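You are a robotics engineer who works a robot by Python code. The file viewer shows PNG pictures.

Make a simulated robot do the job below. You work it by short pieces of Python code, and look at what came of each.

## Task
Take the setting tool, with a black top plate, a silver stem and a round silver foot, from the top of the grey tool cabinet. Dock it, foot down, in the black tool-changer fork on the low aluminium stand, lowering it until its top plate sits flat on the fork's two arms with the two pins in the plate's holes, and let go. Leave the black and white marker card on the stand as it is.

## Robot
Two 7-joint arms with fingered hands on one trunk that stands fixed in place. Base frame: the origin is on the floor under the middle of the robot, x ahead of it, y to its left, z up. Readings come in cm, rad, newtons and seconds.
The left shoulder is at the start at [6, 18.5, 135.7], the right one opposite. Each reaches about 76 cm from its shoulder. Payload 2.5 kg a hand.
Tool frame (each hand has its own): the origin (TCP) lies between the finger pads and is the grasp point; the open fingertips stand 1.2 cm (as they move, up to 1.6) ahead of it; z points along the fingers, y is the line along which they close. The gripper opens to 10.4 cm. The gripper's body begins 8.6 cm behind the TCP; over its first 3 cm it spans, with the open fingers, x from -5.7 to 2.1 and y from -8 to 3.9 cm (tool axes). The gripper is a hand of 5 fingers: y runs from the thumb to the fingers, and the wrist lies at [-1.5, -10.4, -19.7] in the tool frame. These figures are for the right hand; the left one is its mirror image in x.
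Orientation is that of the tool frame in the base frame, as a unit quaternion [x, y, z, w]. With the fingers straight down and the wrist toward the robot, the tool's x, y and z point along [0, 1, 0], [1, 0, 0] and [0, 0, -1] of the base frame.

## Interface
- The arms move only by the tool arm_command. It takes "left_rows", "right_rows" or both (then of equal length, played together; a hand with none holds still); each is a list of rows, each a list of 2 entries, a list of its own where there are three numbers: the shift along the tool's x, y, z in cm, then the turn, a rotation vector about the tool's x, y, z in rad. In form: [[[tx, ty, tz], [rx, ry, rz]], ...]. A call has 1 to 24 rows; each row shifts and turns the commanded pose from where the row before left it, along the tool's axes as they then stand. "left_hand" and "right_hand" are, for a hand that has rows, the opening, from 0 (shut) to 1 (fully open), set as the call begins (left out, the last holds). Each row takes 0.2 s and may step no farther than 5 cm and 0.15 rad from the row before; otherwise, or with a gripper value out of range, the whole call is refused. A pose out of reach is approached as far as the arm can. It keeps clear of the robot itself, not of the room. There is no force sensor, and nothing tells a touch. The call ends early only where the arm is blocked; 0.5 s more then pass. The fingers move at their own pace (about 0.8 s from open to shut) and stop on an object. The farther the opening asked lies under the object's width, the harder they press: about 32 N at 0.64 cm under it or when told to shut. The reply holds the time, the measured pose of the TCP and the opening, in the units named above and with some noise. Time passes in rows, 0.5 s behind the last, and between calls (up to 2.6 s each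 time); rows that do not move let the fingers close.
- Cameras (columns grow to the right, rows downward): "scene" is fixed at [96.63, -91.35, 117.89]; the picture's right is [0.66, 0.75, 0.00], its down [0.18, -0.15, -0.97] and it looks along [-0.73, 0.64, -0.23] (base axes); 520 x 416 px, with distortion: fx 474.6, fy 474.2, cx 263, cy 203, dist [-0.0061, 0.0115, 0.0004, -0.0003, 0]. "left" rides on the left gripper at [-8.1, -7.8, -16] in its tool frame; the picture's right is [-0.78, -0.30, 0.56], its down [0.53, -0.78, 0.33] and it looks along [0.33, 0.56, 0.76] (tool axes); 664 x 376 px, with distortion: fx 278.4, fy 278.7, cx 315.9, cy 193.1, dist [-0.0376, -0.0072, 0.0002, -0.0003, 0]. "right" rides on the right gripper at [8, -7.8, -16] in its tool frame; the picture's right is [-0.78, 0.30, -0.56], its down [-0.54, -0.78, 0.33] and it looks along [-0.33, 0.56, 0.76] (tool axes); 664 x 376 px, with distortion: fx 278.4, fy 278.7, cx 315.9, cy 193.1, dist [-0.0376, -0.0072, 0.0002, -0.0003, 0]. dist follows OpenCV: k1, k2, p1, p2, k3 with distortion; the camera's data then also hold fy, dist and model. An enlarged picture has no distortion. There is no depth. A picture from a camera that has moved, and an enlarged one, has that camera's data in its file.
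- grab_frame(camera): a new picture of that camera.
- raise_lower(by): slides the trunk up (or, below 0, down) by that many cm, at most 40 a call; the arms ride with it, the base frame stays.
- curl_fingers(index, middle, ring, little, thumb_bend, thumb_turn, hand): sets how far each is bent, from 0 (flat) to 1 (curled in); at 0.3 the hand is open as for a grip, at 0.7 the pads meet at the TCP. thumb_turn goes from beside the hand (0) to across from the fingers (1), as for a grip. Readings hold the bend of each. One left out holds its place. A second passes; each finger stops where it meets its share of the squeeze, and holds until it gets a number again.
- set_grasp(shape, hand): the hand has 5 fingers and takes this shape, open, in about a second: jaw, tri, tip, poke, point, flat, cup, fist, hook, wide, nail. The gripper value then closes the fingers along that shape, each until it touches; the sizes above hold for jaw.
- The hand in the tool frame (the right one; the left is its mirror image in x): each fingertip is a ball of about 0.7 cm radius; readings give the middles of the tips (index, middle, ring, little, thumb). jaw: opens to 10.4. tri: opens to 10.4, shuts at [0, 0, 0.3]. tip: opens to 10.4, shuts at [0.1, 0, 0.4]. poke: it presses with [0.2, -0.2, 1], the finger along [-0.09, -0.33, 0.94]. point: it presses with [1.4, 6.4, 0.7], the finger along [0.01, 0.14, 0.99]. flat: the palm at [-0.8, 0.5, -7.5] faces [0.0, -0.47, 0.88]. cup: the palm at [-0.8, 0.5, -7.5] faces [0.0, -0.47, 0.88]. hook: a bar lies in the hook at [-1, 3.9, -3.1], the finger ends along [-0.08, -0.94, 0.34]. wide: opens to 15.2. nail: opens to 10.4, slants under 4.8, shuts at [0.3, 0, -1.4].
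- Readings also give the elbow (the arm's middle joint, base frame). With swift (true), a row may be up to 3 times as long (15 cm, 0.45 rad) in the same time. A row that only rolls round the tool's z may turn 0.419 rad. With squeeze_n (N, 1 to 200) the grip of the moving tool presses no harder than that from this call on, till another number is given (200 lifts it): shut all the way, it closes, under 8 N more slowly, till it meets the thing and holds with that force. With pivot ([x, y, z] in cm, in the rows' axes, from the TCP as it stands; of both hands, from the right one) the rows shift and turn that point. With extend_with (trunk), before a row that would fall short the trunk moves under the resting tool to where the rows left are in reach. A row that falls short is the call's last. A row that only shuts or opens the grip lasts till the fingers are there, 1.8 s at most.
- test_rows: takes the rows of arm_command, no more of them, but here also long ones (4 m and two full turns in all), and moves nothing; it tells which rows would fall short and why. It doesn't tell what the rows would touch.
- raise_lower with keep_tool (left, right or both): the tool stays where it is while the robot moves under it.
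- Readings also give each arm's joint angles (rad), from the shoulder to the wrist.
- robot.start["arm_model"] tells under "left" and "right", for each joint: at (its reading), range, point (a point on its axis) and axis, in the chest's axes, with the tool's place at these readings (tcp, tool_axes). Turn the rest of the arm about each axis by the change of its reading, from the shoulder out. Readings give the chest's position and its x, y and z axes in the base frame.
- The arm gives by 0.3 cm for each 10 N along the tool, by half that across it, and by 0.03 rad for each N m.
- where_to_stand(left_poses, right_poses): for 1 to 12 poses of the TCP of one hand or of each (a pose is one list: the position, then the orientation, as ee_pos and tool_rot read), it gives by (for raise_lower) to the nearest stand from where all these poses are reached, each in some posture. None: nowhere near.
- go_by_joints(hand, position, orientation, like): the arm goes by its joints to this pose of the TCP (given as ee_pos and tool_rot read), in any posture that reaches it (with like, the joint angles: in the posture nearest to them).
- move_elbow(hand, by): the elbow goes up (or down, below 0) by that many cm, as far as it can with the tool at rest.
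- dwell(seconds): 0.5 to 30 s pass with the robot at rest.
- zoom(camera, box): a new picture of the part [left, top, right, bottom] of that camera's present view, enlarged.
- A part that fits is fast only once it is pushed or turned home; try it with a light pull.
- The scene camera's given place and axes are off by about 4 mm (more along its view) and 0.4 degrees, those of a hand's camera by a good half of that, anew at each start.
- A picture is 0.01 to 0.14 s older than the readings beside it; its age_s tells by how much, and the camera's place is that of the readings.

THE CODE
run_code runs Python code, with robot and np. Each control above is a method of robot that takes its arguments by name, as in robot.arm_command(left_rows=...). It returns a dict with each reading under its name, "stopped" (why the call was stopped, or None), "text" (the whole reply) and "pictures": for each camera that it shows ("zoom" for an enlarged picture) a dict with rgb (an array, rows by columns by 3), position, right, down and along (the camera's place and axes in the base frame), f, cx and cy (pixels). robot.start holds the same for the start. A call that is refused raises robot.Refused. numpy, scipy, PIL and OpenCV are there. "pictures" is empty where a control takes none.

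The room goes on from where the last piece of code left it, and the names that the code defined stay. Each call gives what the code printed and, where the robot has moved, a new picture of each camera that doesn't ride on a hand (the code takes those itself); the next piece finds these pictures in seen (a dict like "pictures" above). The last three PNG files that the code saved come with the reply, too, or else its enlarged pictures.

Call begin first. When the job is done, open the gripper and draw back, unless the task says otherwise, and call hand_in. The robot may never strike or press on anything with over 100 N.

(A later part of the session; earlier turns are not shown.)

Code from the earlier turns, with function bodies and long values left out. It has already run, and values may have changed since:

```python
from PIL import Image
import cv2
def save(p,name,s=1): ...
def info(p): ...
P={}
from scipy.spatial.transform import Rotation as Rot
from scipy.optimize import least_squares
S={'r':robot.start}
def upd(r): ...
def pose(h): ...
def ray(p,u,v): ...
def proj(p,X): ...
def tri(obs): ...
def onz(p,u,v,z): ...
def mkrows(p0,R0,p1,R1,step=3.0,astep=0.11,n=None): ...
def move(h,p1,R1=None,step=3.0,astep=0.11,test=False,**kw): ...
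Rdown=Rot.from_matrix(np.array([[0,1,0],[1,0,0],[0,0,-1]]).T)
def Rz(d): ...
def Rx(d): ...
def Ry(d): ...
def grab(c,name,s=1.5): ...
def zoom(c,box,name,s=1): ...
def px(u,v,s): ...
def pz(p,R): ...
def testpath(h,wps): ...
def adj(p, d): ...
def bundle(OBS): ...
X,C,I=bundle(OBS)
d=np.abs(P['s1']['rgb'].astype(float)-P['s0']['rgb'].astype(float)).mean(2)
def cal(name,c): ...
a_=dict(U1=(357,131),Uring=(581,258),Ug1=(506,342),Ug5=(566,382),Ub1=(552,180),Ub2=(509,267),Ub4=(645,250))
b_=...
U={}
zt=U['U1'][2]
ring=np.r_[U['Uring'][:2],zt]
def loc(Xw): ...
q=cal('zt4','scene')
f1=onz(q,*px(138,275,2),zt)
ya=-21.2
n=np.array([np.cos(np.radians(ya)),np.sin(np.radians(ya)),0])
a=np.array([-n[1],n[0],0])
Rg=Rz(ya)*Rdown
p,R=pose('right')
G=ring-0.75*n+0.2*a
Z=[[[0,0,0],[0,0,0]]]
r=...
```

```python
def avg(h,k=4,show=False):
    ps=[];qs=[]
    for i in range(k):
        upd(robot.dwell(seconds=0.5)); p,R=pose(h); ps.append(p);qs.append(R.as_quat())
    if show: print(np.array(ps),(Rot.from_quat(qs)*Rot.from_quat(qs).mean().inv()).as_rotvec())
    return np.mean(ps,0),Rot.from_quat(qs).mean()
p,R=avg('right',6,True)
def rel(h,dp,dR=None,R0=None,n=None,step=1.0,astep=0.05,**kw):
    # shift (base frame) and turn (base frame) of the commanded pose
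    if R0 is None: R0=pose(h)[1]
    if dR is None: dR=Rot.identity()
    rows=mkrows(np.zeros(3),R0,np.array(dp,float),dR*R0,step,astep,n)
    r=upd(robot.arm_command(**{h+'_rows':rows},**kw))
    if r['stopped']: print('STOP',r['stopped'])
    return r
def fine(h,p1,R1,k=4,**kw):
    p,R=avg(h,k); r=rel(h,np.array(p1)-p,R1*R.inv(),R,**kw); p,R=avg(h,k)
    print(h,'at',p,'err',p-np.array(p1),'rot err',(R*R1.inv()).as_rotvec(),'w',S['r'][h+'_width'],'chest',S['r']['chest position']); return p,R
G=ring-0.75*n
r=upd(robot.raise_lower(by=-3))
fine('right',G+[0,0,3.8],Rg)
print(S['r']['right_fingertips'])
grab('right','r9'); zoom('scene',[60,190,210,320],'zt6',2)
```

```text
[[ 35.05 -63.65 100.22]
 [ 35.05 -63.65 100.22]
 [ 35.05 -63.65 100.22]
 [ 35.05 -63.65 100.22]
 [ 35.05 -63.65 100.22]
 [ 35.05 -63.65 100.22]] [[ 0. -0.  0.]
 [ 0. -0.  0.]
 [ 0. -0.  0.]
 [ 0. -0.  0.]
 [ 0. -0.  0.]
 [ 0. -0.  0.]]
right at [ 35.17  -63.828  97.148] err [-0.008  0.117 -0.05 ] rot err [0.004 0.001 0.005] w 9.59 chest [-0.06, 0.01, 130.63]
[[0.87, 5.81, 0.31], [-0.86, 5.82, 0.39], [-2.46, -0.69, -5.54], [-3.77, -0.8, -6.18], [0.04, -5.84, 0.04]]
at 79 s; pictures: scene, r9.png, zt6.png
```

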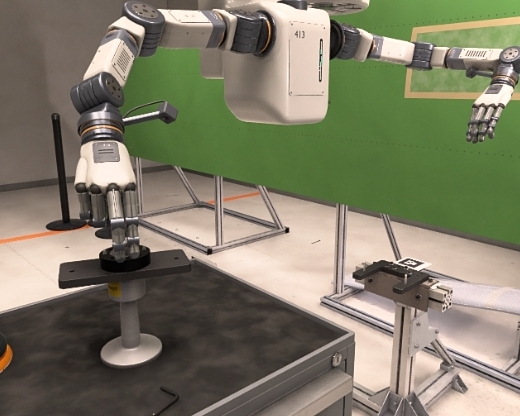

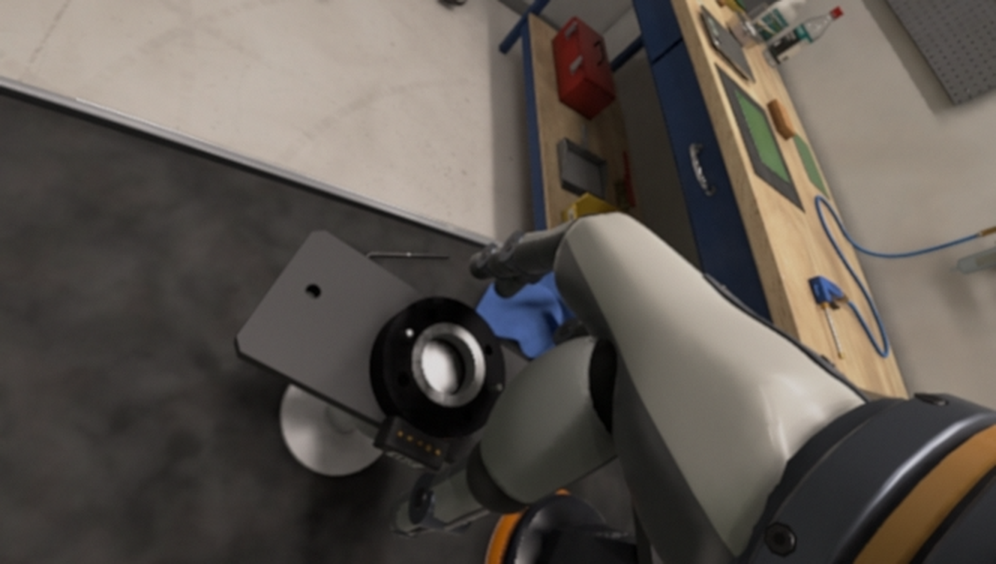

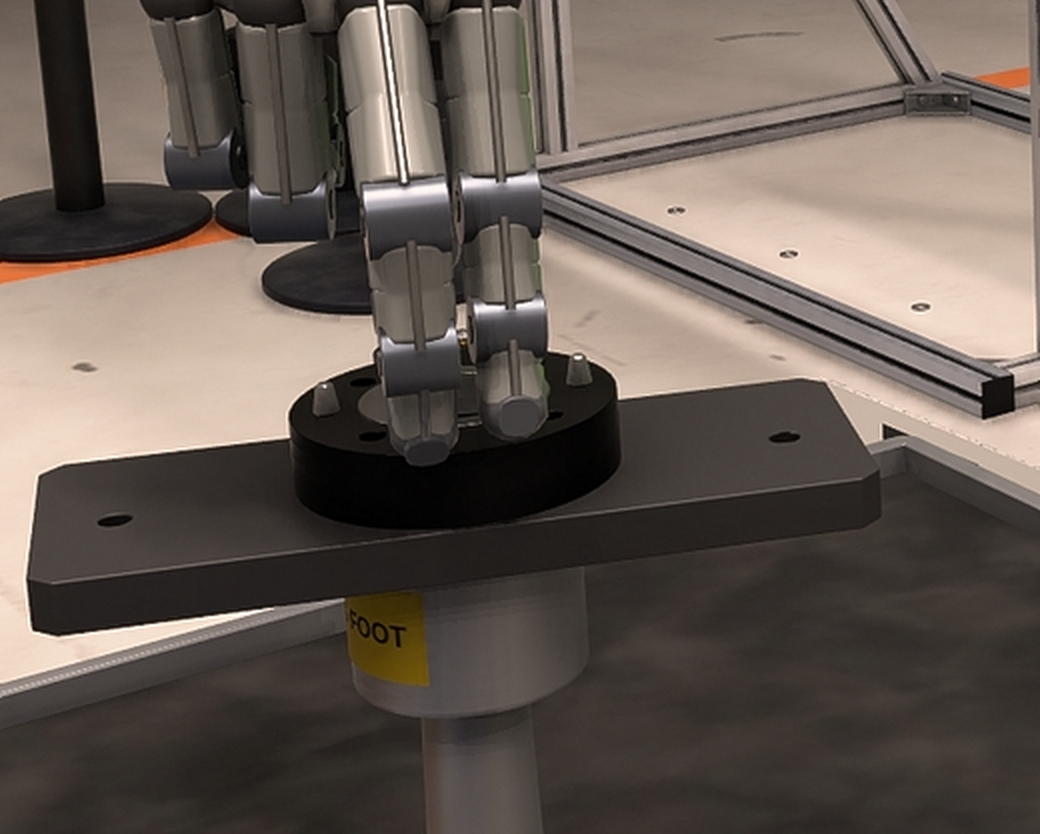

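```python
def fine(h,p1,R1,**kw):
    p,R=pose(h); r=rel(h,np.array(p1)-p,R1*R.inv(),R,**kw); upd(robot.dwell(seconds=0.5)); p,R=pose(h)
    print(h,'at',p,'err',p-np.array(p1),'rot err',(R*R1.inv()).as_rotvec(),'w',S['r'][h+'_width'],'chest',S['r']['chest position']); return p,R
fine('right',G+[0,0,1.3]-0.1*n,Rg,step=0.6)
zoom('right',[150,120,400,376],'zr10',1.5); zoom('scene',[60,200,210,330],'zt7',2)
```

```text
right at [ 35.12 -63.96  94.68] err [ 0.035 -0.052 -0.018] rot err [-0.006 -0.002 -0.004] w 9.59 chest [-0.06, 0.01, 130.63]
at 83 s; pictures: scene, zr10.png, zt7.png
```

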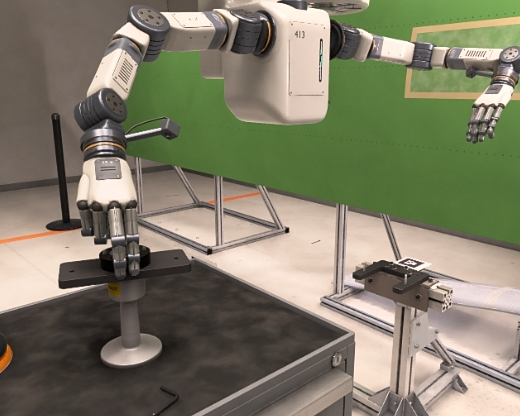

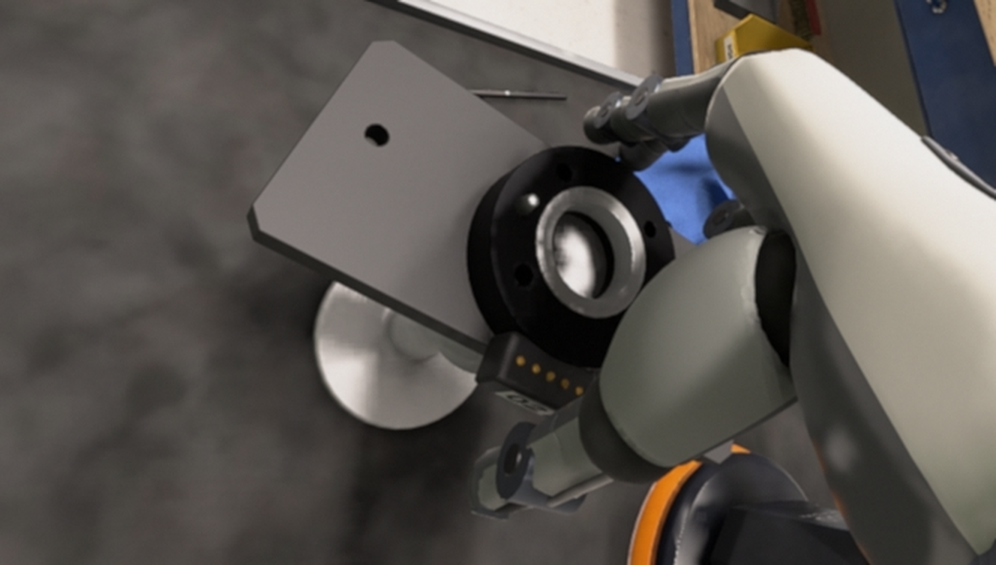

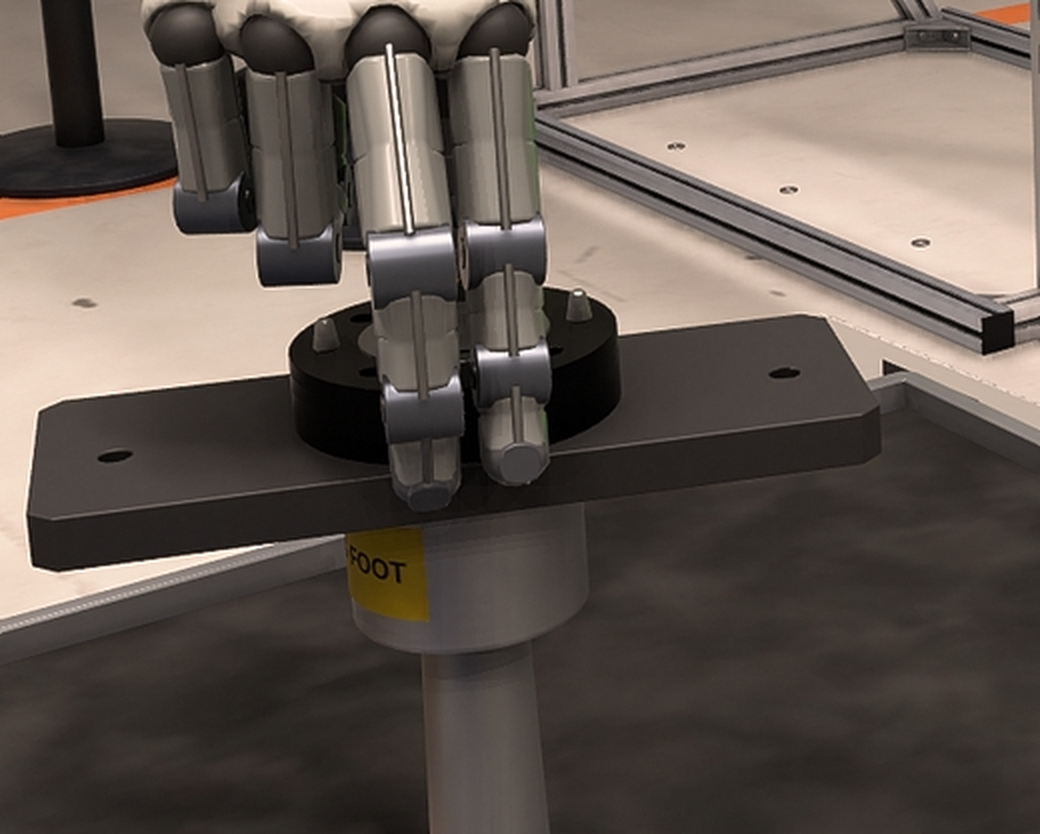

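```python
r=upd(robot.arm_command(right_rows=Z*10,right_hand=0.0,squeeze_n=6)); print(r['right_width'],r['right_fingertips'],r['right_bend'],r['right_ee_pos'])
r=upd(robot.dwell(seconds=1)); print(r['right_width'],r['right_fingertips'],r['right_bend'],r['right_ee_pos'])
zoom('right',[150,120,400,376],'zr11',1.5); zoom('scene',[52,225,210,375],'zt8',2)
```

```text
7.74 [[0.94, 4.57, 0.54], [-0.96, 4.63, 0.39], [-2.46, -0.61, -6.46], [-3.71, -0.62, -6.99], [-0.06, -4.55, 0.23]] [0.39, 0.4, 1.0, 1.0, 0.42, 0.99] [35.09, -63.96, 94.7]
7.69 [[0.94, 4.57, 0.54], [-0.96, 4.63, 0.39], [-2.49, -0.31, -6.64], [-3.69, -0.54, -7.08], [-0.06, -4.55, 0.23]] [0.39, 0.4, 1.0, 1.0, 0.42, 0.99] [35.1, -63.93, 94.7]
at 89 s; pictures: scene, zr11.png, zt8.png
```

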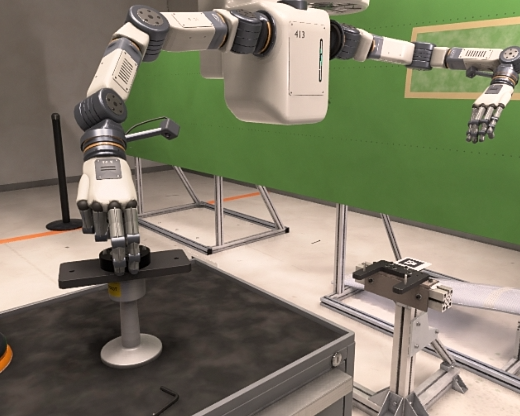

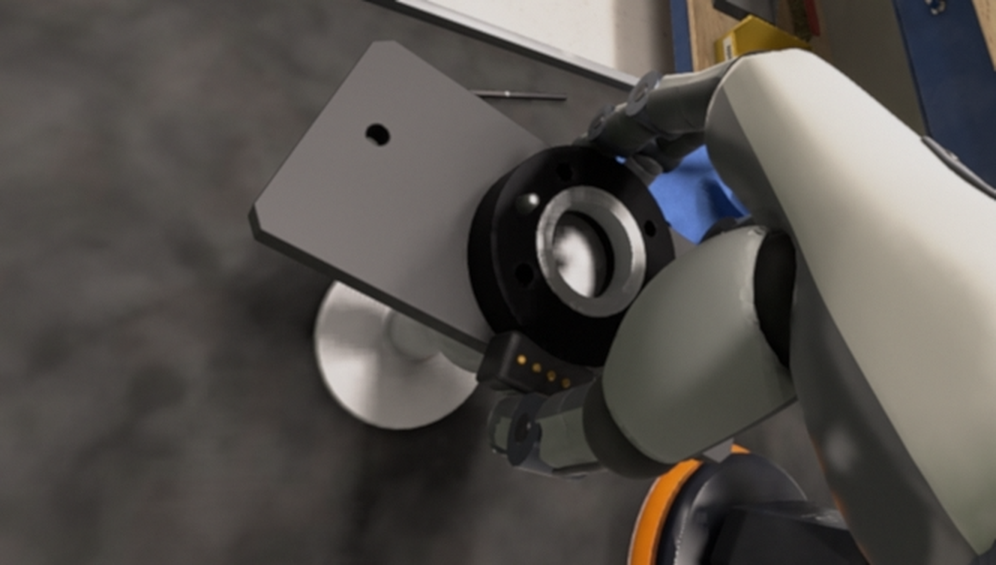

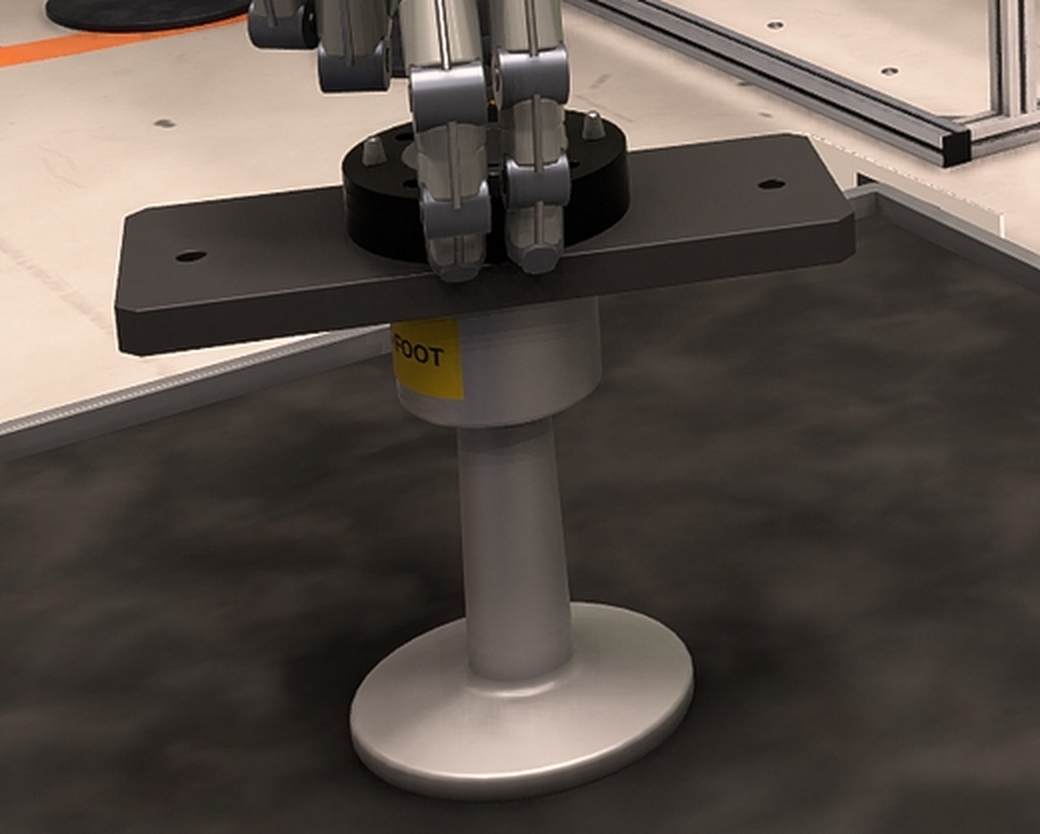

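```python
for s in [15,32]:
    r=upd(robot.arm_command(right_rows=Z*5,right_hand=0.0,squeeze_n=s)); print(r['right_width'],r['right_fingertips'],r['right_bend'],r['right_ee_pos'])
zoom('right',[150,120,400,376],'zr12',1.5)
r=rel('right',[0,0,1.5],step=0.3); r=upd(robot.dwell(seconds=1)); print(r['right_width'],r['right_fingertips'],r['right_bend'],r['right_ee_pos'],r['right_tool_rot'])
zoom('right',[150,120,400,376],'zr13',1.5); zoom('scene',[52,225,210,375],'zt9',2)
```

```text
7.53 [[0.91, 4.53, 0.56], [-1.03, 4.49, 0.37], [-2.49, -0.31, -6.64], [-3.55, -0.53, -7.14], [-0.04, -4.41, 0.26]] [0.4, 0.41, 1.0, 1.0, 0.43, 0.99] [35.18, -63.93, 94.68]
7.03 [[0.89, 4.47, 0.46], [-0.96, 4.4, 0.4], [-2.49, -0.31, -6.64], [-3.71, -0.52, -7.07], [0.04, -4.27, 0.32]] [0.4, 0.41, 1.0, 1.0, 0.47, 0.99] [35.15, -63.92, 94.69]
6.59 [[0.89, 4.47, 0.46], [-0.97, 4.48, 0.4], [-2.49, -0.31, -6.64], [-3.71, -0.52, -7.07], [0.11, -4.28, 0.29]] [0.4, 0.41, 1.0, 1.0, 0.49, 0.99] [35.12, -63.96, 95.98] [0.827, 0.563, -0.003, 0.002]
at 94 s; pictures: scene, zr12.png, zr13.png, zt9.png
```

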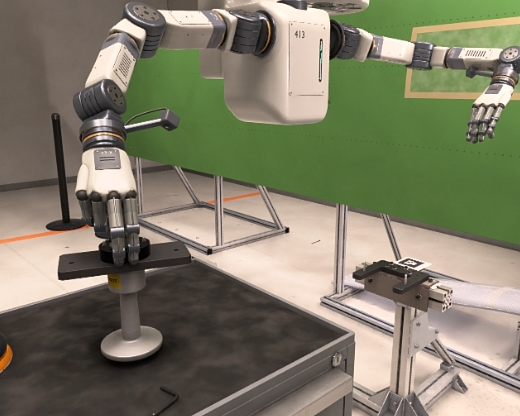

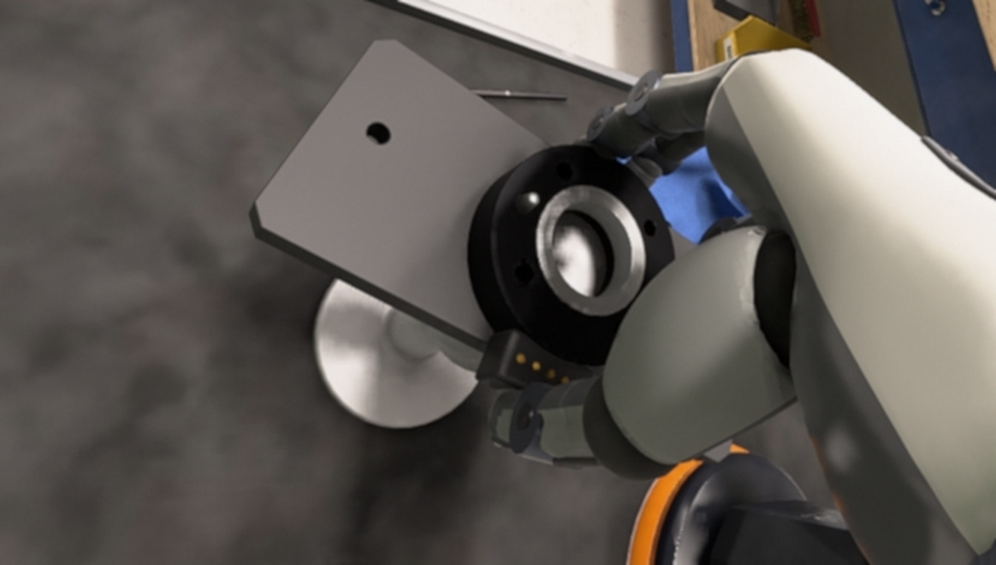

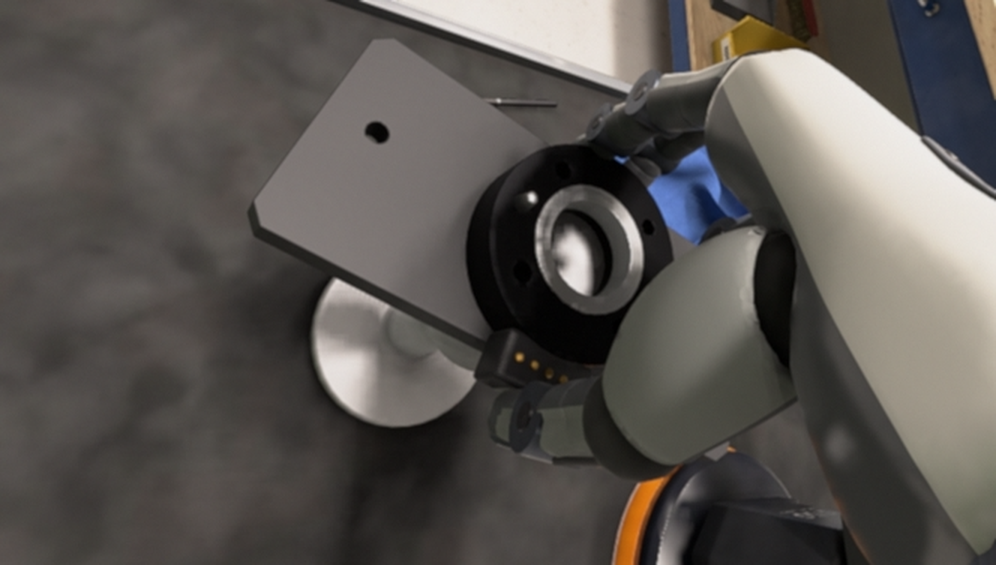

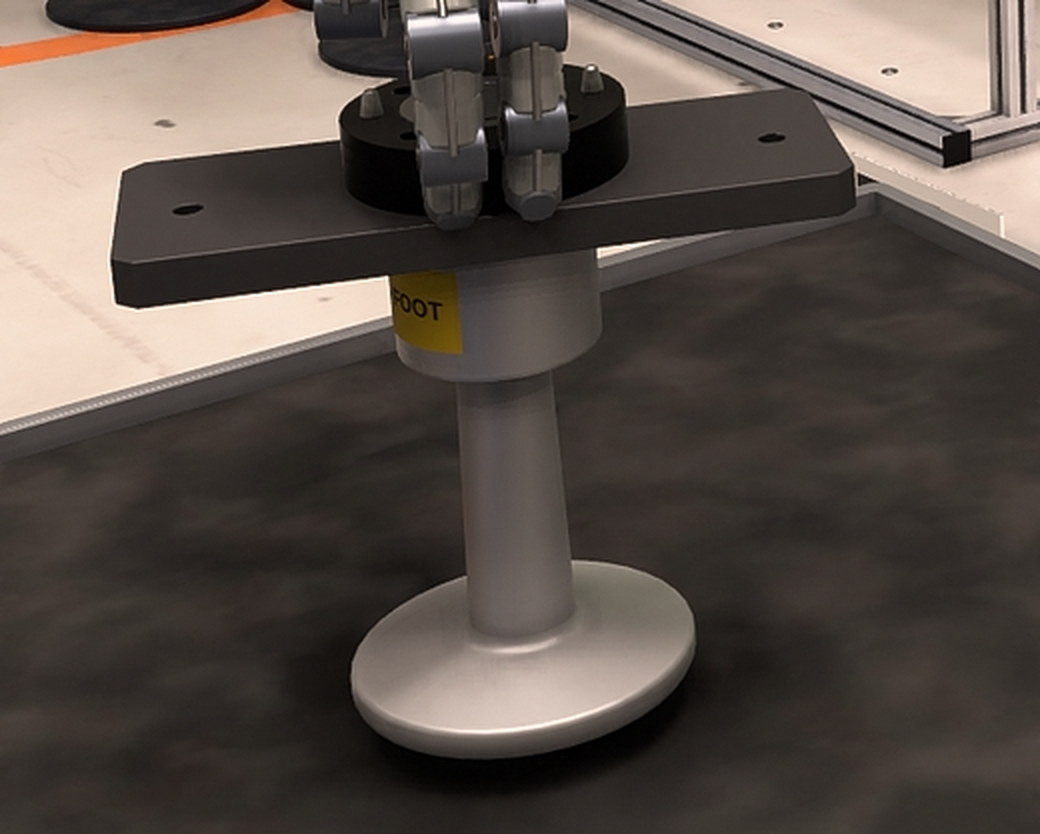

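```python
def holepx(p,guess,rad=14):
    g=cv2.cvtColor(p['rgb'].astype(np.uint8),cv2.COLOR_RGB2GRAY).astype(float)
    u,v=int(round(guess[0])),int(round(guess[1])); w=g[v-rad:v+rad+1,u-rad:u+rad+1]
    bg=np.median(np.r_[w[0],w[-1],w[:,0],w[:,-1]]); m=(w<(bg+w.min())/2).astype(np.uint8)
    cs,_=cv2.findContours(m,cv2.RETR_EXTERNAL,cv2.CHAIN_APPROX_NONE); c=cv2.convexHull(max(cs,key=cv2.contourArea)); M=cv2.moments(c)
    return np.array([u-rad+M['m10']/M['m00'],v-rad+M['m01']/M['m00']])
for k in ['zr10','zr11','zr12','zr13']: print(k,holepx(P[k],(251,88)))
for i in range(4):
    r=upd(robot.dwell(seconds=4)); p=zoom('right',[150,120,400,376],'zr14',1.5)
    print(r['right_width'],r['right_fingertips'][4],r['right_bend'],r['right_ee_pos'],holepx(p,(251,88)))
```

```text
zr10 [250.967  89.416]
zr11 [251.705  89.224]
zr12 [251.961  88.366]
zr13 [251.246  87.766]
6.55 [0.11, -4.28, 0.29] [0.41, 0.41, 1.0, 1.0, 0.49, 0.99] [35.12, -63.97, 95.98] [251.874  87.013]
6.51 [-0.06, -4.27, 0.25] [0.4, 0.41, 1.0, 1.0, 0.48, 0.99] [35.12, -63.96, 95.98] [251.987  88.836]
6.35 [0.01, -4.32, 0.3] [0.4, 0.41, 1.0, 1.0, 0.49, 0.99] [35.12, -63.96, 95.98] [252.504  86.691]
6.35 [0.01, -4.32, 0.3] [0.4, 0.41, 1.0, 1.0, 0.49, 0.99] [35.12, -63.97, 95.98] [250.992  88.15 ]
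at 110 s; pictures: scene, zr14.png
```

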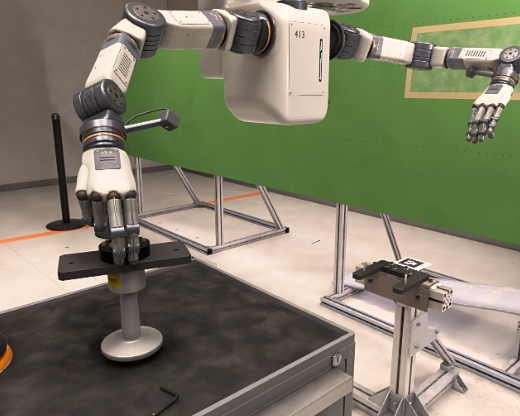

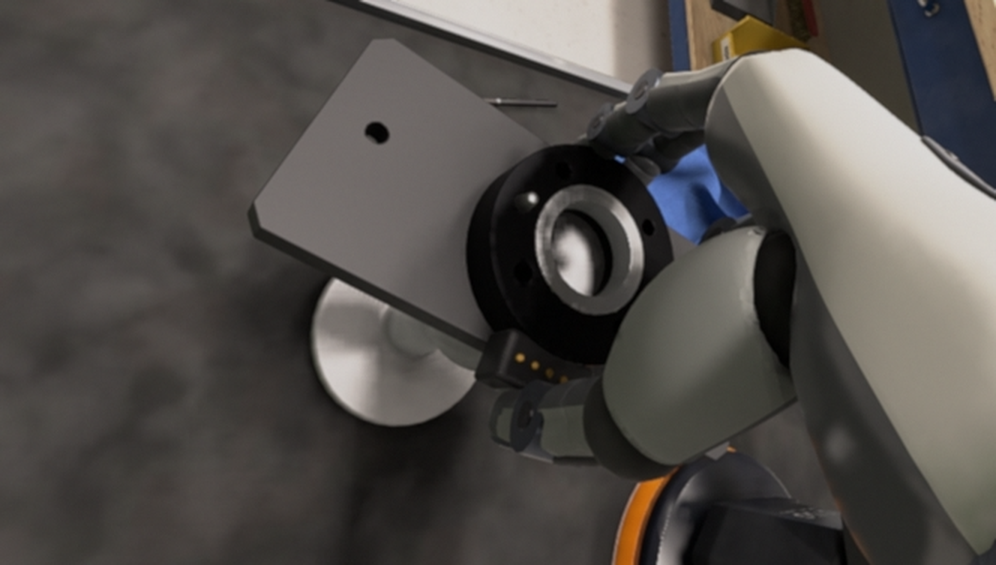

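```python
def smooth(h,p1,R1,n=24,**kw):
    p0,R0=pose(h); p1=np.array(p1,float); rv=(R0.inv()*R1).as_rotvec()
    t=np.linspace(0,1,n+1); s=(1-np.cos(np.pi*t))/2; rows=[]
    for i in range(n):
        R=R0*Rot.from_rotvec(rv*s[i]); d=s[i+1]-s[i]
        rows.append([R.inv().apply((p1-p0)*d).tolist(),(rv*d).tolist()])
    t=robot.test_rows(**{h+'_rows':rows})['text']
    if 'every row is in reach' not in t: print(t); raise RuntimeError('reach')
    r=upd(robot.arm_command(**{h+'_rows':rows},**kw)); p,R=pose(h)
    print(h,'at',p,'err',p-p1,'rot err',(R*R1.inv()).as_rotvec(),'w',r[h+'_width'],'elbow',r[h+'_elbow'],'chest z',r['chest position'][2],r['stopped'])
    if r['stopped']: raise RuntimeError('stopped')
def chk(): 
    p=robot.zoom(camera='right',box=[150,120,400,376])['pictures']['zoom']; P['chk']=p; print('hole',holepx(p,(251,88)))
p,R=pose('right')
smooth('right',[p[0],p[1],103],Rg,n=12); chk()
smooth('right',[40,-40,103],Rz(10)*Rdown); chk()
smooth('right',[42,-15,103],Rz(50)*Rdown); chk()
save(P['chk'],'chk.png',1.5)
```

```text
right at [ 35.07 -64.08 103.26] err [-0.05 -0.11  0.26] rot err [0.    0.    0.005] w 6.35 elbow [5.7, -45.64, 130.46] chest z 130.61 None
hole [250.752  87.235]
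right at [ 40.22 -39.88 102.92] err [ 0.22  0.12 -0.08] rot err [ 0.007 -0.004 -0.002] w 6.38 elbow [5.31, -45.46, 130.83] chest z 129.99 None
hole [251.67   89.636]
right at [ 41.91 -15.07 102.91] err [-0.09 -0.07 -0.09] rot err [-0.004  0.001  0.   ] w 6.41 elbow [17.99, -42.24, 125.4] chest z 130.09 None
hole [250.67   88.636]
at 123 s; pictures: scene, chk.png
```

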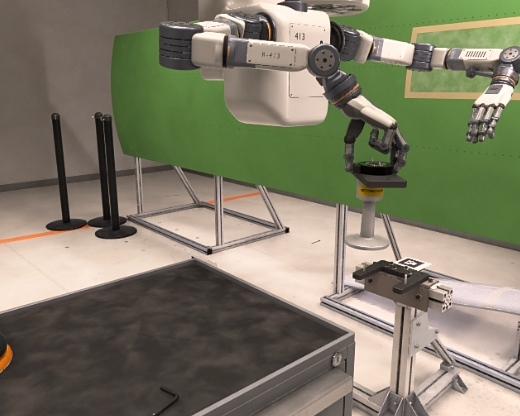

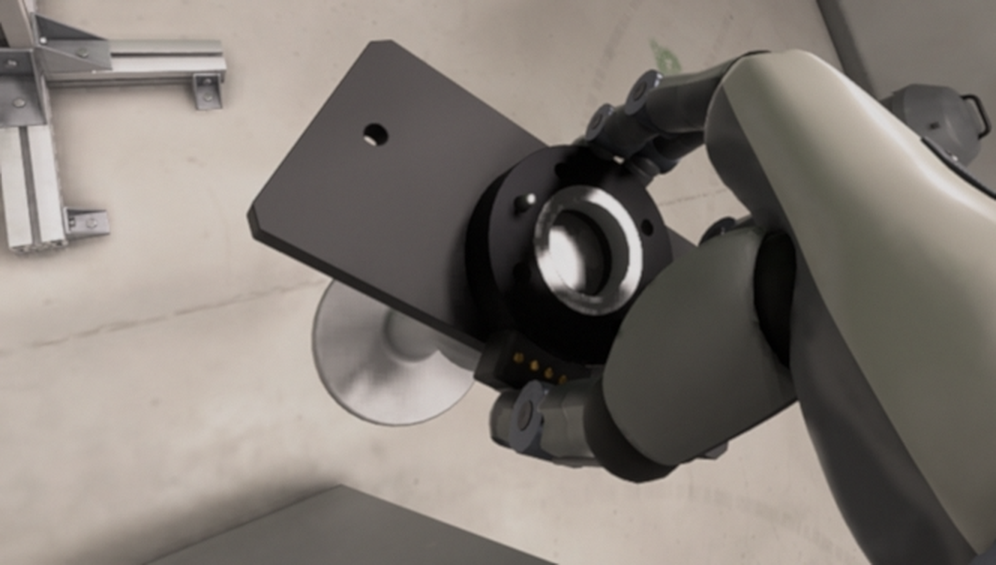

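```python
print(S['r']['right_fingertips'],S['r']['right_bend'])
zoom('scene',[325,110,425,200],'zg',2)
```

```text
[[0.94, 4.49, 0.38], [-0.97, 4.48, 0.4], [-2.49, -0.31, -6.64], [-3.71, -0.52, -7.07], [0.05, -4.28, 0.33]] [0.4, 0.41, 1.0, 1.0, 0.49, 0.99]
at 123 s; pictures: zg.png
```

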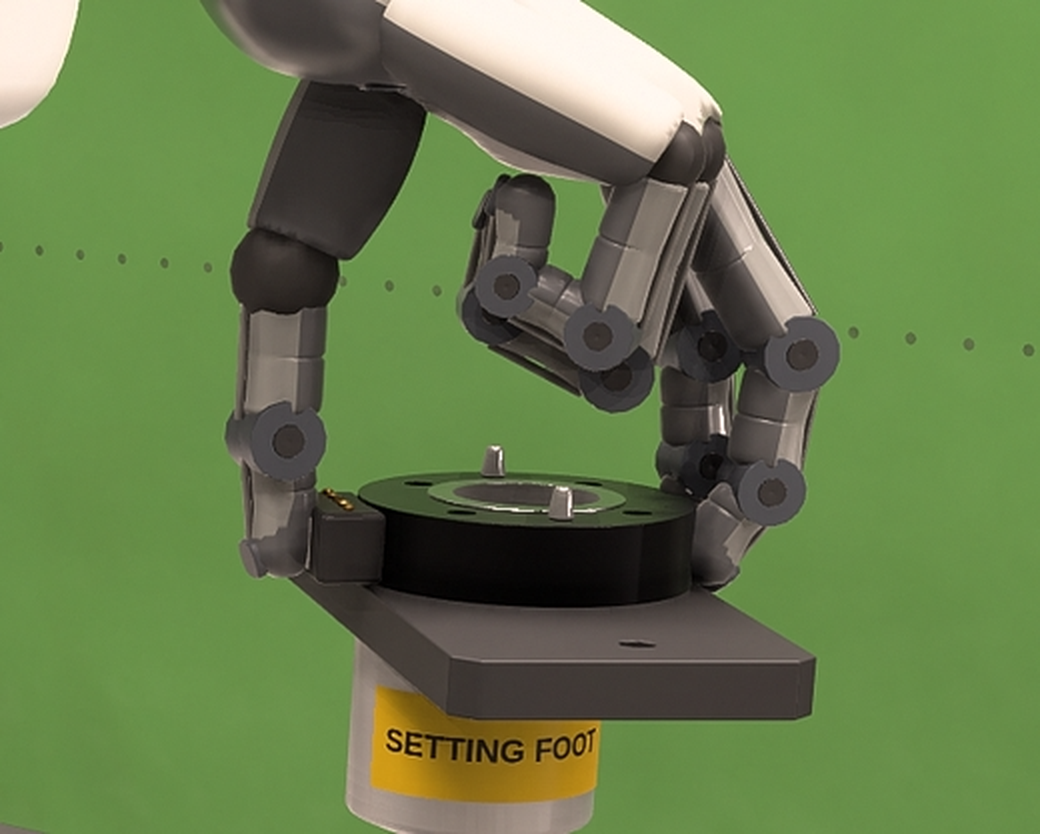

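```python
smooth('right',[35,5,103],Rz(85)*Rdown); chk()
for b in [-9,-9,-8.6]:
    r=upd(robot.raise_lower(by=b)); print(r['right_ee_pos'],r['left_ee_pos'],r['chest position'],r['right_width'],r['stopped']); chk()
Rd=Rz(91.8)*Rdown
smooth('right',[28,8,74],Rd,n=12); chk()
smooth('right',[20.4,12,72],Rd,n=14); chk()
save(P['chk'],'chk.png',1.5)
grab('left','l5')
```

```text
right at [ 35.07   5.   102.95] err [ 0.07  0.   -0.05] rot err [-0.002 -0.002 -0.005] w 6.32 elbow [29.16, -30.77, 122.66] chest z 130.1 None
hole [249.962  89.199]
[34.91, 5.01, 94.11] [40.15, 35.92, 96.25] [-0.03, 0.01, 121.34] 6.32 None
hole [249.969  89.178]
[35.01, 5.02, 85.19] [40.01, 36.05, 87.12] [0.04, -0.05, 112.2] 6.32 None
hole [249.938  89.185]
[35.03, 5.12, 76.52] [40.11, 35.91, 78.54] [0.0, 0.02, 103.5] 6.32 None
hole [250.22  88.79]
right at [27.95  7.89 73.95] err [-0.05 -0.11 -0.05] rot err [-0.002  0.004  0.003] w 6.31 elbow [29.38, -28.66, 94.02] chest z 103.5 None
hole [250.717  88.991]
right at [20.48 11.97 72.03] err [ 0.08 -0.03  0.03] rot err [ 0.004 -0.002  0.003] w 6.3 elbow [28.71, -24.19, 90.05] chest z 103.5 None
hole [250.853  89.397]
at 139 s; pictures: scene, chk.png, l5.png
```

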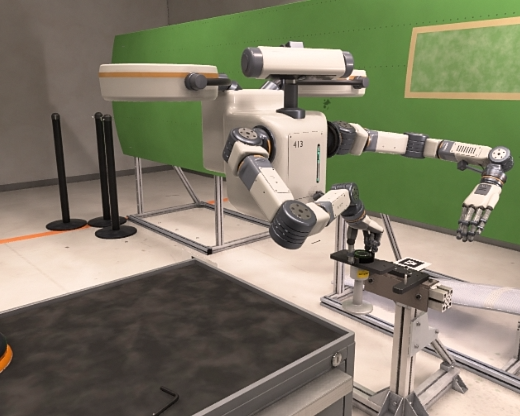

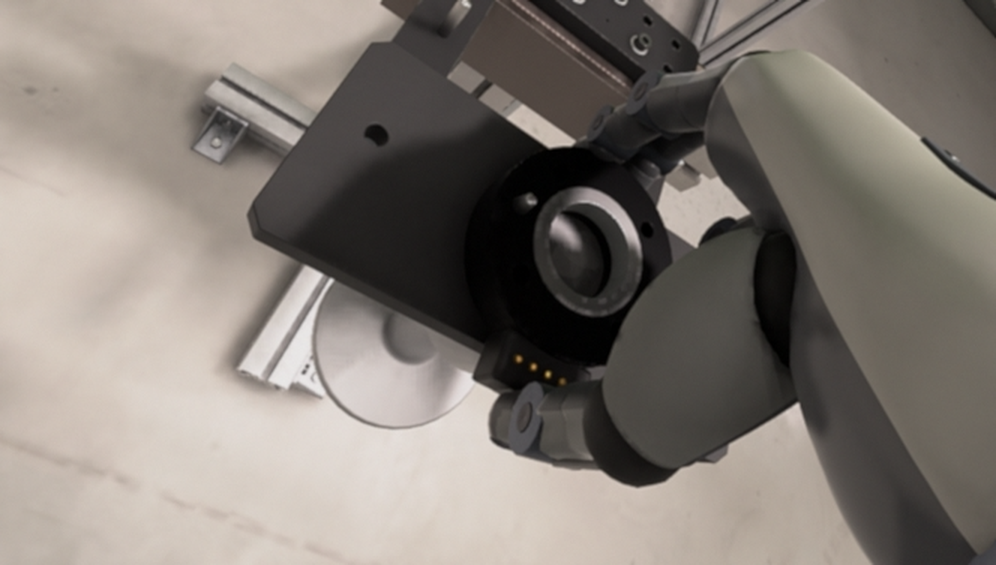

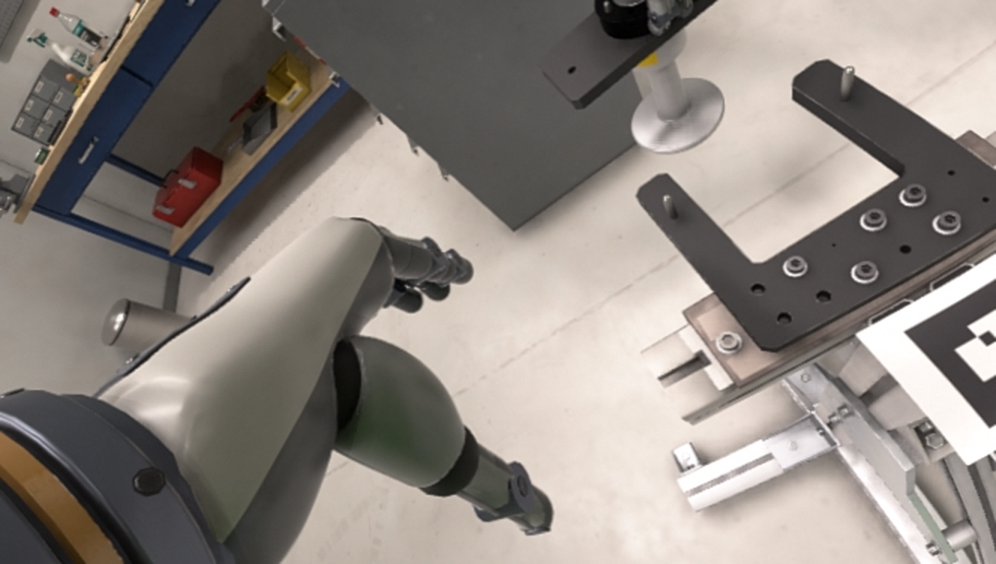

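```python
smooth('right',[20.33,23.36,71],Rd,n=16); chk()
smooth('right',[20.33,23.36,68.6],Rd,n=8); chk()
upd(robot.dwell(seconds=1))
zoom('left',[380,10,664,230],'zl6',2)
zoom('scene',[348,235,436,305],'zs6',2)
zoom('right',[150,80,420,340],'zr6b',2)
```

```text
right at [20.3  23.29 70.81] err [-0.03 -0.07 -0.19] rot err [0.    0.    0.003] w 6.26 elbow [27.56, -12.43, 88.33] chest z 103.52 None
hole [250.019  93.774]
right at [20.35 23.38 68.63] err [0.02 0.02 0.03] rot err [ 0.     0.    -0.007] w 6.27 elbow [26.27, -12.75, 86.34] chest z 103.34 None
hole [249.746  90.652]
at 146 s; pictures: scene, zl6.png, zs6.png, zr6b.png
```

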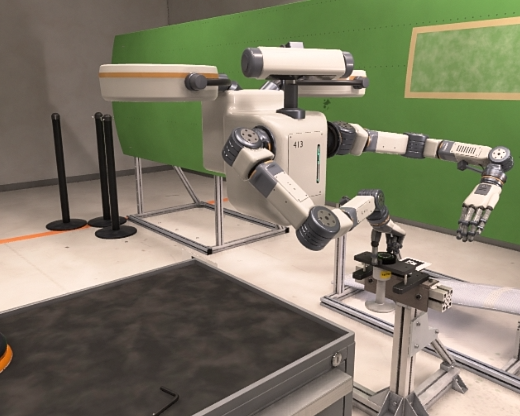

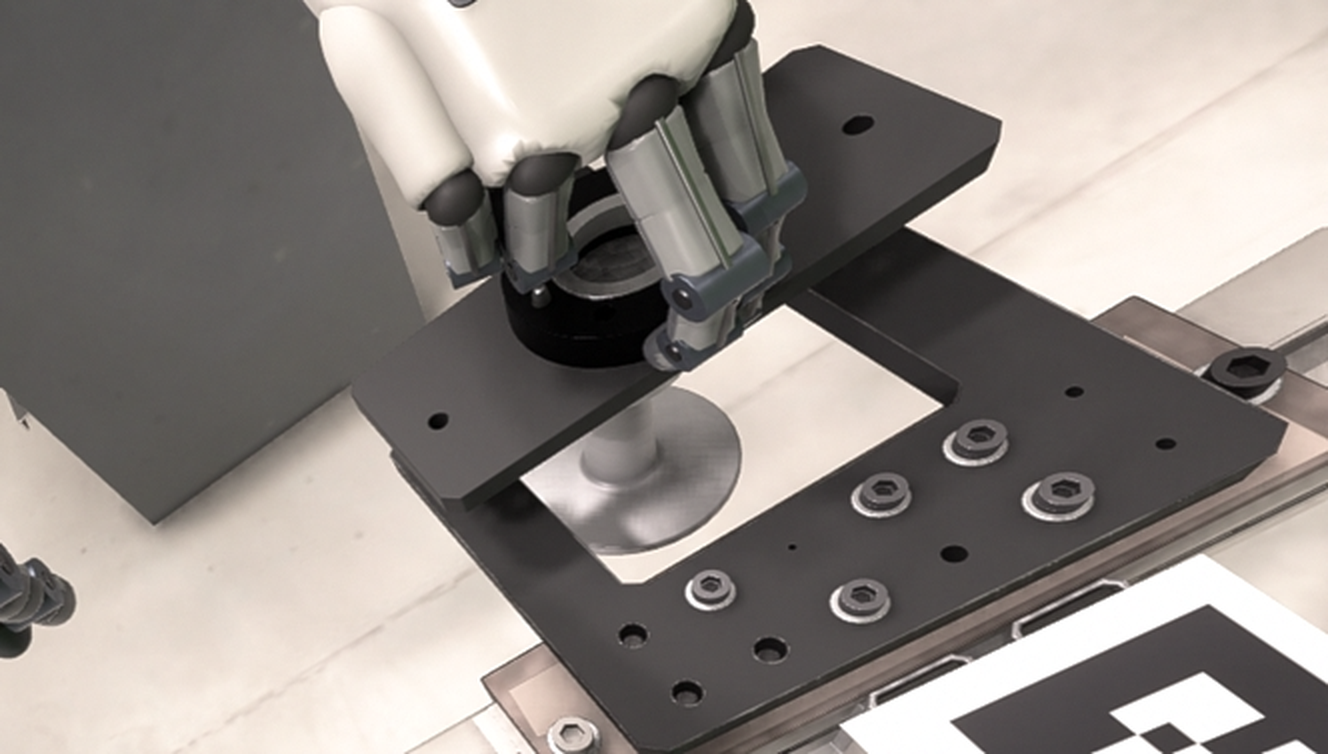

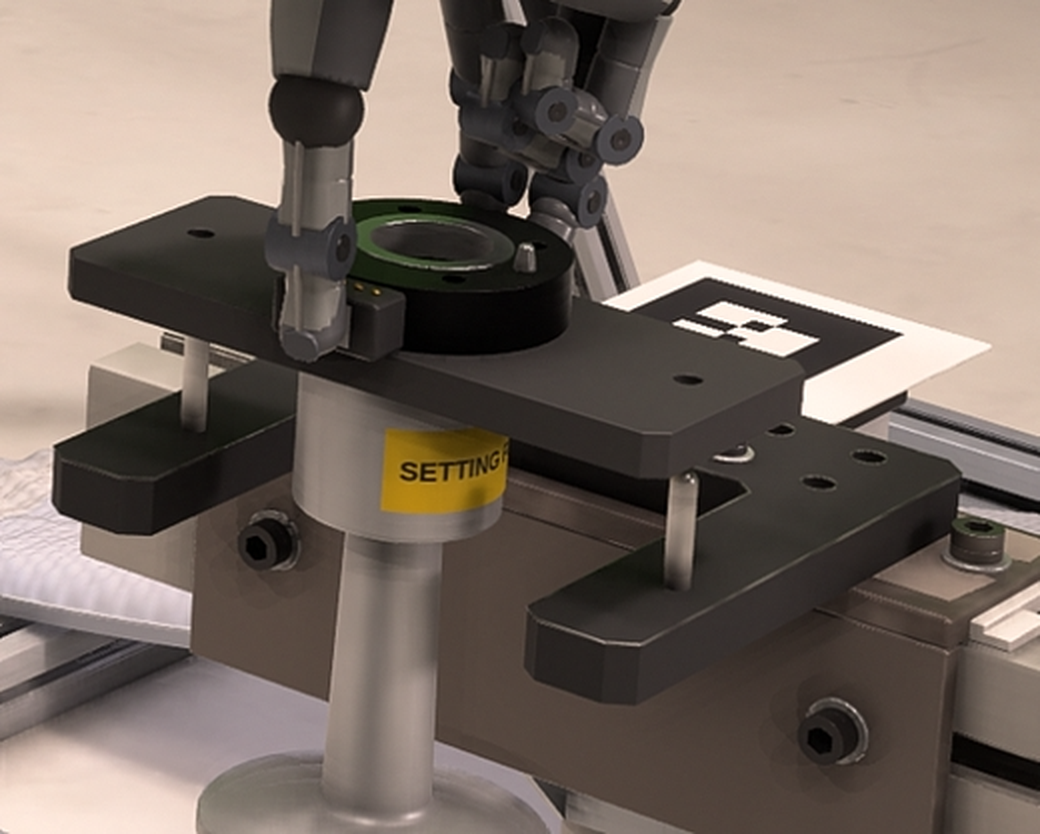

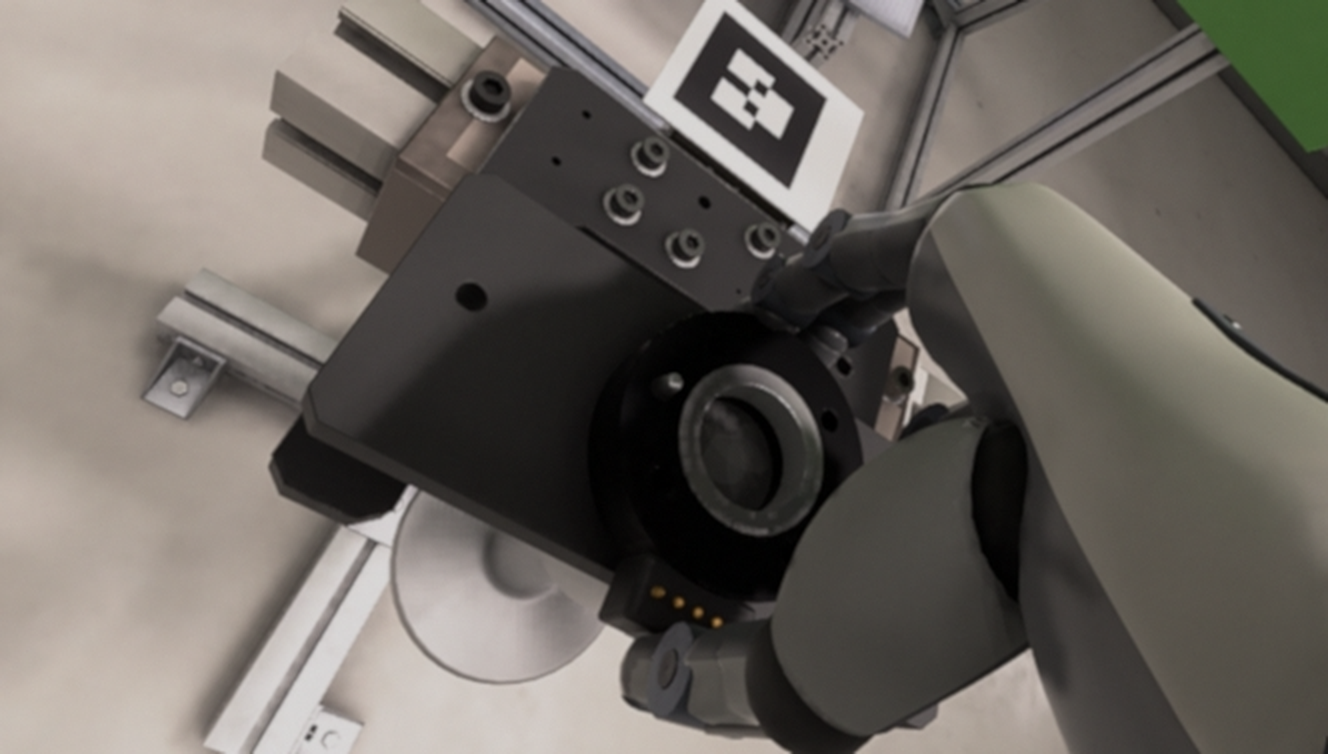

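```python
def register(name,c,s,o):
    base=C[c]
    def res(d):
        q=adj(P[name],base+d); e=proj(q,[X[k] for k in o])-np.array([px(*v,s) for v in o.values()])
        return np.r_[e.ravel()/0.4,d/(np.array([.08]*3+[.0025]*3) if c!='scene' else np.array([.01]*3+[.0001]*3))]
    z=least_squares(res,np.zeros(6),loss='soft_l1',f_scale=2,x_scale='jac'); e=res(z.x)[:-6]*0.4
    print(name,'rms',np.sqrt((e**2).mean()).round(2),'max',np.abs(e).max().round(2),z.x); return adj(P[name],base+z.x)
ql=register('zl6','left',2,dict(h1=(1074,391),h2=(1165,443),h3=(954,553),h4=(792,547),h5=(770,650),h6=(633,635),h7=(687,692),b1=(982,436),b2=(1067,488),b3=(886,490),b4=(863,594),b5=(712,584),m4=(1209,604),m3=(950,723)))
qs=register('zs6','scene',2,dict(Abase=(193,428),Bbase=(678,586),Bball=(683,483),h5=(779,429),h6=(819,483),h7=(868,457)))
qr=register('zr6b','right',2,dict(h1=(556,161),h2=(586,114),h3=(704,202),h4=(738,291),h6=(844,367),b1=(627,198),b2=(654,150),b3=(689,242),b4=(767,235),m4=(675,97),m3=(789,187)))
A=tri([(ql,*px(857,124,2)),(qs,*px(201,233,2)),(qr,*px(471,296,2))]);B=tri([(ql,*px(437,421,2)),(qs,*px(688,379,2))])
pinA=(X['Aball']*2+X['Abase'])/3; pinB=(X['Bball']*2+X['Bbase'])/3; pinA[2]=pinB[2]=64.85
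print('A',A,A[0]-pinA);print('B',B,B[0]-pinB,np.linalg.norm(A[0]-B[0]))
print('A ls',tri([(ql,*px(857,124,2)),(qs,*px(201,233,2))]),'A rs',tri([(qs,*px(201,233,2)),(qr,*px(471,296,2))]))
for nm,l,s_ in [('Afar_end',(1000,122),(210,196)),('Anear_end',(820,44),(73,248)),('Bfar_end',(441,497),(803,378)),('Bnear_end',(351,390),(673,433))]:
    print(nm,tri([(ql,*px(*l,2)),(qs,*px(*s_,2))]))
```

```text
zl6 rms 0.34 max 0.81 [ 0.023  0.005 -0.013  0.    -0.     0.001]
zs6 rms 0.65 max 1.49 [-0.    -0.006  0.002  0.    -0.    -0.   ]
zr6b rms 0.5 max 1.7 [ 0.114 -0.053  0.07  -0.     0.001 -0.001]
A (array([13.056, 24.411, 67.251]), array([0.011, 0.009, 0.016])) [-0.07   0.003  2.401]
B (array([27.374, 24.825, 67.247]), array([0.008, 0.008])) [-0.076 -0.033  2.397] 14.323446423824507
A ls (array([13.059, 24.399, 67.246]), array([0., 0.])) A rs (array([13.047, 24.428, 67.238]), array([0.007, 0.007]))
Afar_end (array([11.368, 27.081, 67.175]), array([0.023, 0.023]))
Anear_end (array([11.542, 20.936, 67.265]), array([0.019, 0.019]))
Bfar_end (array([28.874, 27.52 , 67.031]), array([0.024, 0.024]))
Bnear_end (array([29.06 , 21.363, 67.313]), array([0.079, 0.079]))
at 146 s; pictures: none, as the robot has not moved
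```

```python
def blob(p,guess,rad):
    g=cv2.GaussianBlur(cv2.cvtColor(p['rgb'].astype(np.uint8),cv2.COLOR_RGB2GRAY).astype(np.float32),(0,0),0.7)
    u,v=int(round(guess[0])),int(round(guess[1])); w=g[max(v-rad,0):v+rad+1,max(u-rad,0):u+rad+1]
    k=4; w=cv2.resize(w,None,fx=k,fy=k,interpolation=cv2.INTER_CUBIC)
    bg=np.median(np.r_[w[0],w[-1],w[:,0],w[:,-1]]); m=(w<(bg+w.min())/2).astype(np.uint8)
    cs,_=cv2.findContours(m,cv2.RETR_EXTERNAL,cv2.CHAIN_APPROX_NONE); c=cv2.convexHull(max(cs,key=cv2.contourArea)); M=cv2.moments(c)
    return np.array([max(u-rad,0)+(M['m10']/M['m00']+.5)/k-.5,max(v-rad,0)+(M['m01']/M['m00']+.5)/k-.5])
def measure(tag,zguess):
    pl=zoom('left',[380,10,664,230],'zl'+tag,2); ps=zoom('scene',[348,235,436,305],'zs'+tag,2); pr=zoom('right',[150,80,420,340],'zr'+tag,2)
    q0=adj(pl,C['left']); o={k:tuple(blob(pl,proj(q0,X[k])[0],r_)) for k,r_ in dict(h1=10,h2=10,h3=12,h4=6,h5=13,h6=12,h7=12).items()}
    ql=register('zl'+tag,'left',1,o)
    qs_=dict(ps); 
    for k in ['position','right','down','along']: qs_[k]=qs[k]
    out=[]
    for nm,pin in [('A',pinA),('B',pinB)]:
        g=np.r_[pin[:2],zguess]
        ul=blob(pl,proj(ql,g)[0],14); us=blob(ps,proj(qs_,g)[0],12)
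        H,e=tri([(ql,*ul),(qs_,*us)]); print(nm,'hole-pin',H-pin,'z',H[2].round(2),'res',e,ul*2,us*2); out.append(H)
    p,R=pose('right'); print('tcp',p,'mid hole - tcp',(out[0]+out[1])/2-p,'w',S['r']['right_width'])
    return out
H=measure('7',67.25)
rel('right',[0.07,0.015,-1.0],Rz(0.1),R0=Rd,n=5); upd(robot.dwell(seconds=1))
H=measure('8',66.25)
```

```text
zl7 rms 0.32 max 0.65 [-0.038  0.046 -0.044 -0.001  0.    -0.001]
A hole-pin [-0.03  -0.023  2.384] z 67.23 res [0.01 0.01] [856.565 124.542] [201.017 233.118]
B hole-pin [-0.049 -0.02   2.376] z 67.23 res [0.023 0.023] [437.174 420.4  ] [688.151 379.148]
tcp [20.34 23.39 68.66] mid hole - tcp [-0.091  1.222 -1.43 ] w 6.27
zl8 rms 0.33 max 0.67 [-0.035  0.046 -0.042 -0.001  0.001 -0.001]
A hole-pin [ 0.135 -0.12   1.482] z 66.33 res [0.008 0.008] [843.215 150.063] [202.23  267.982]
B hole-pin [ 0.108 -0.126  1.443] z 66.29 res [0.029 0.029] [436.935 434.651] [688.478 417.575]
tcp [20.44 23.38 67.63] mid hole - tcp [-0.03   1.13  -1.317] w 6.27
at 148 s; pictures: scene, zl8.png, zs8.png, zr8.png
```

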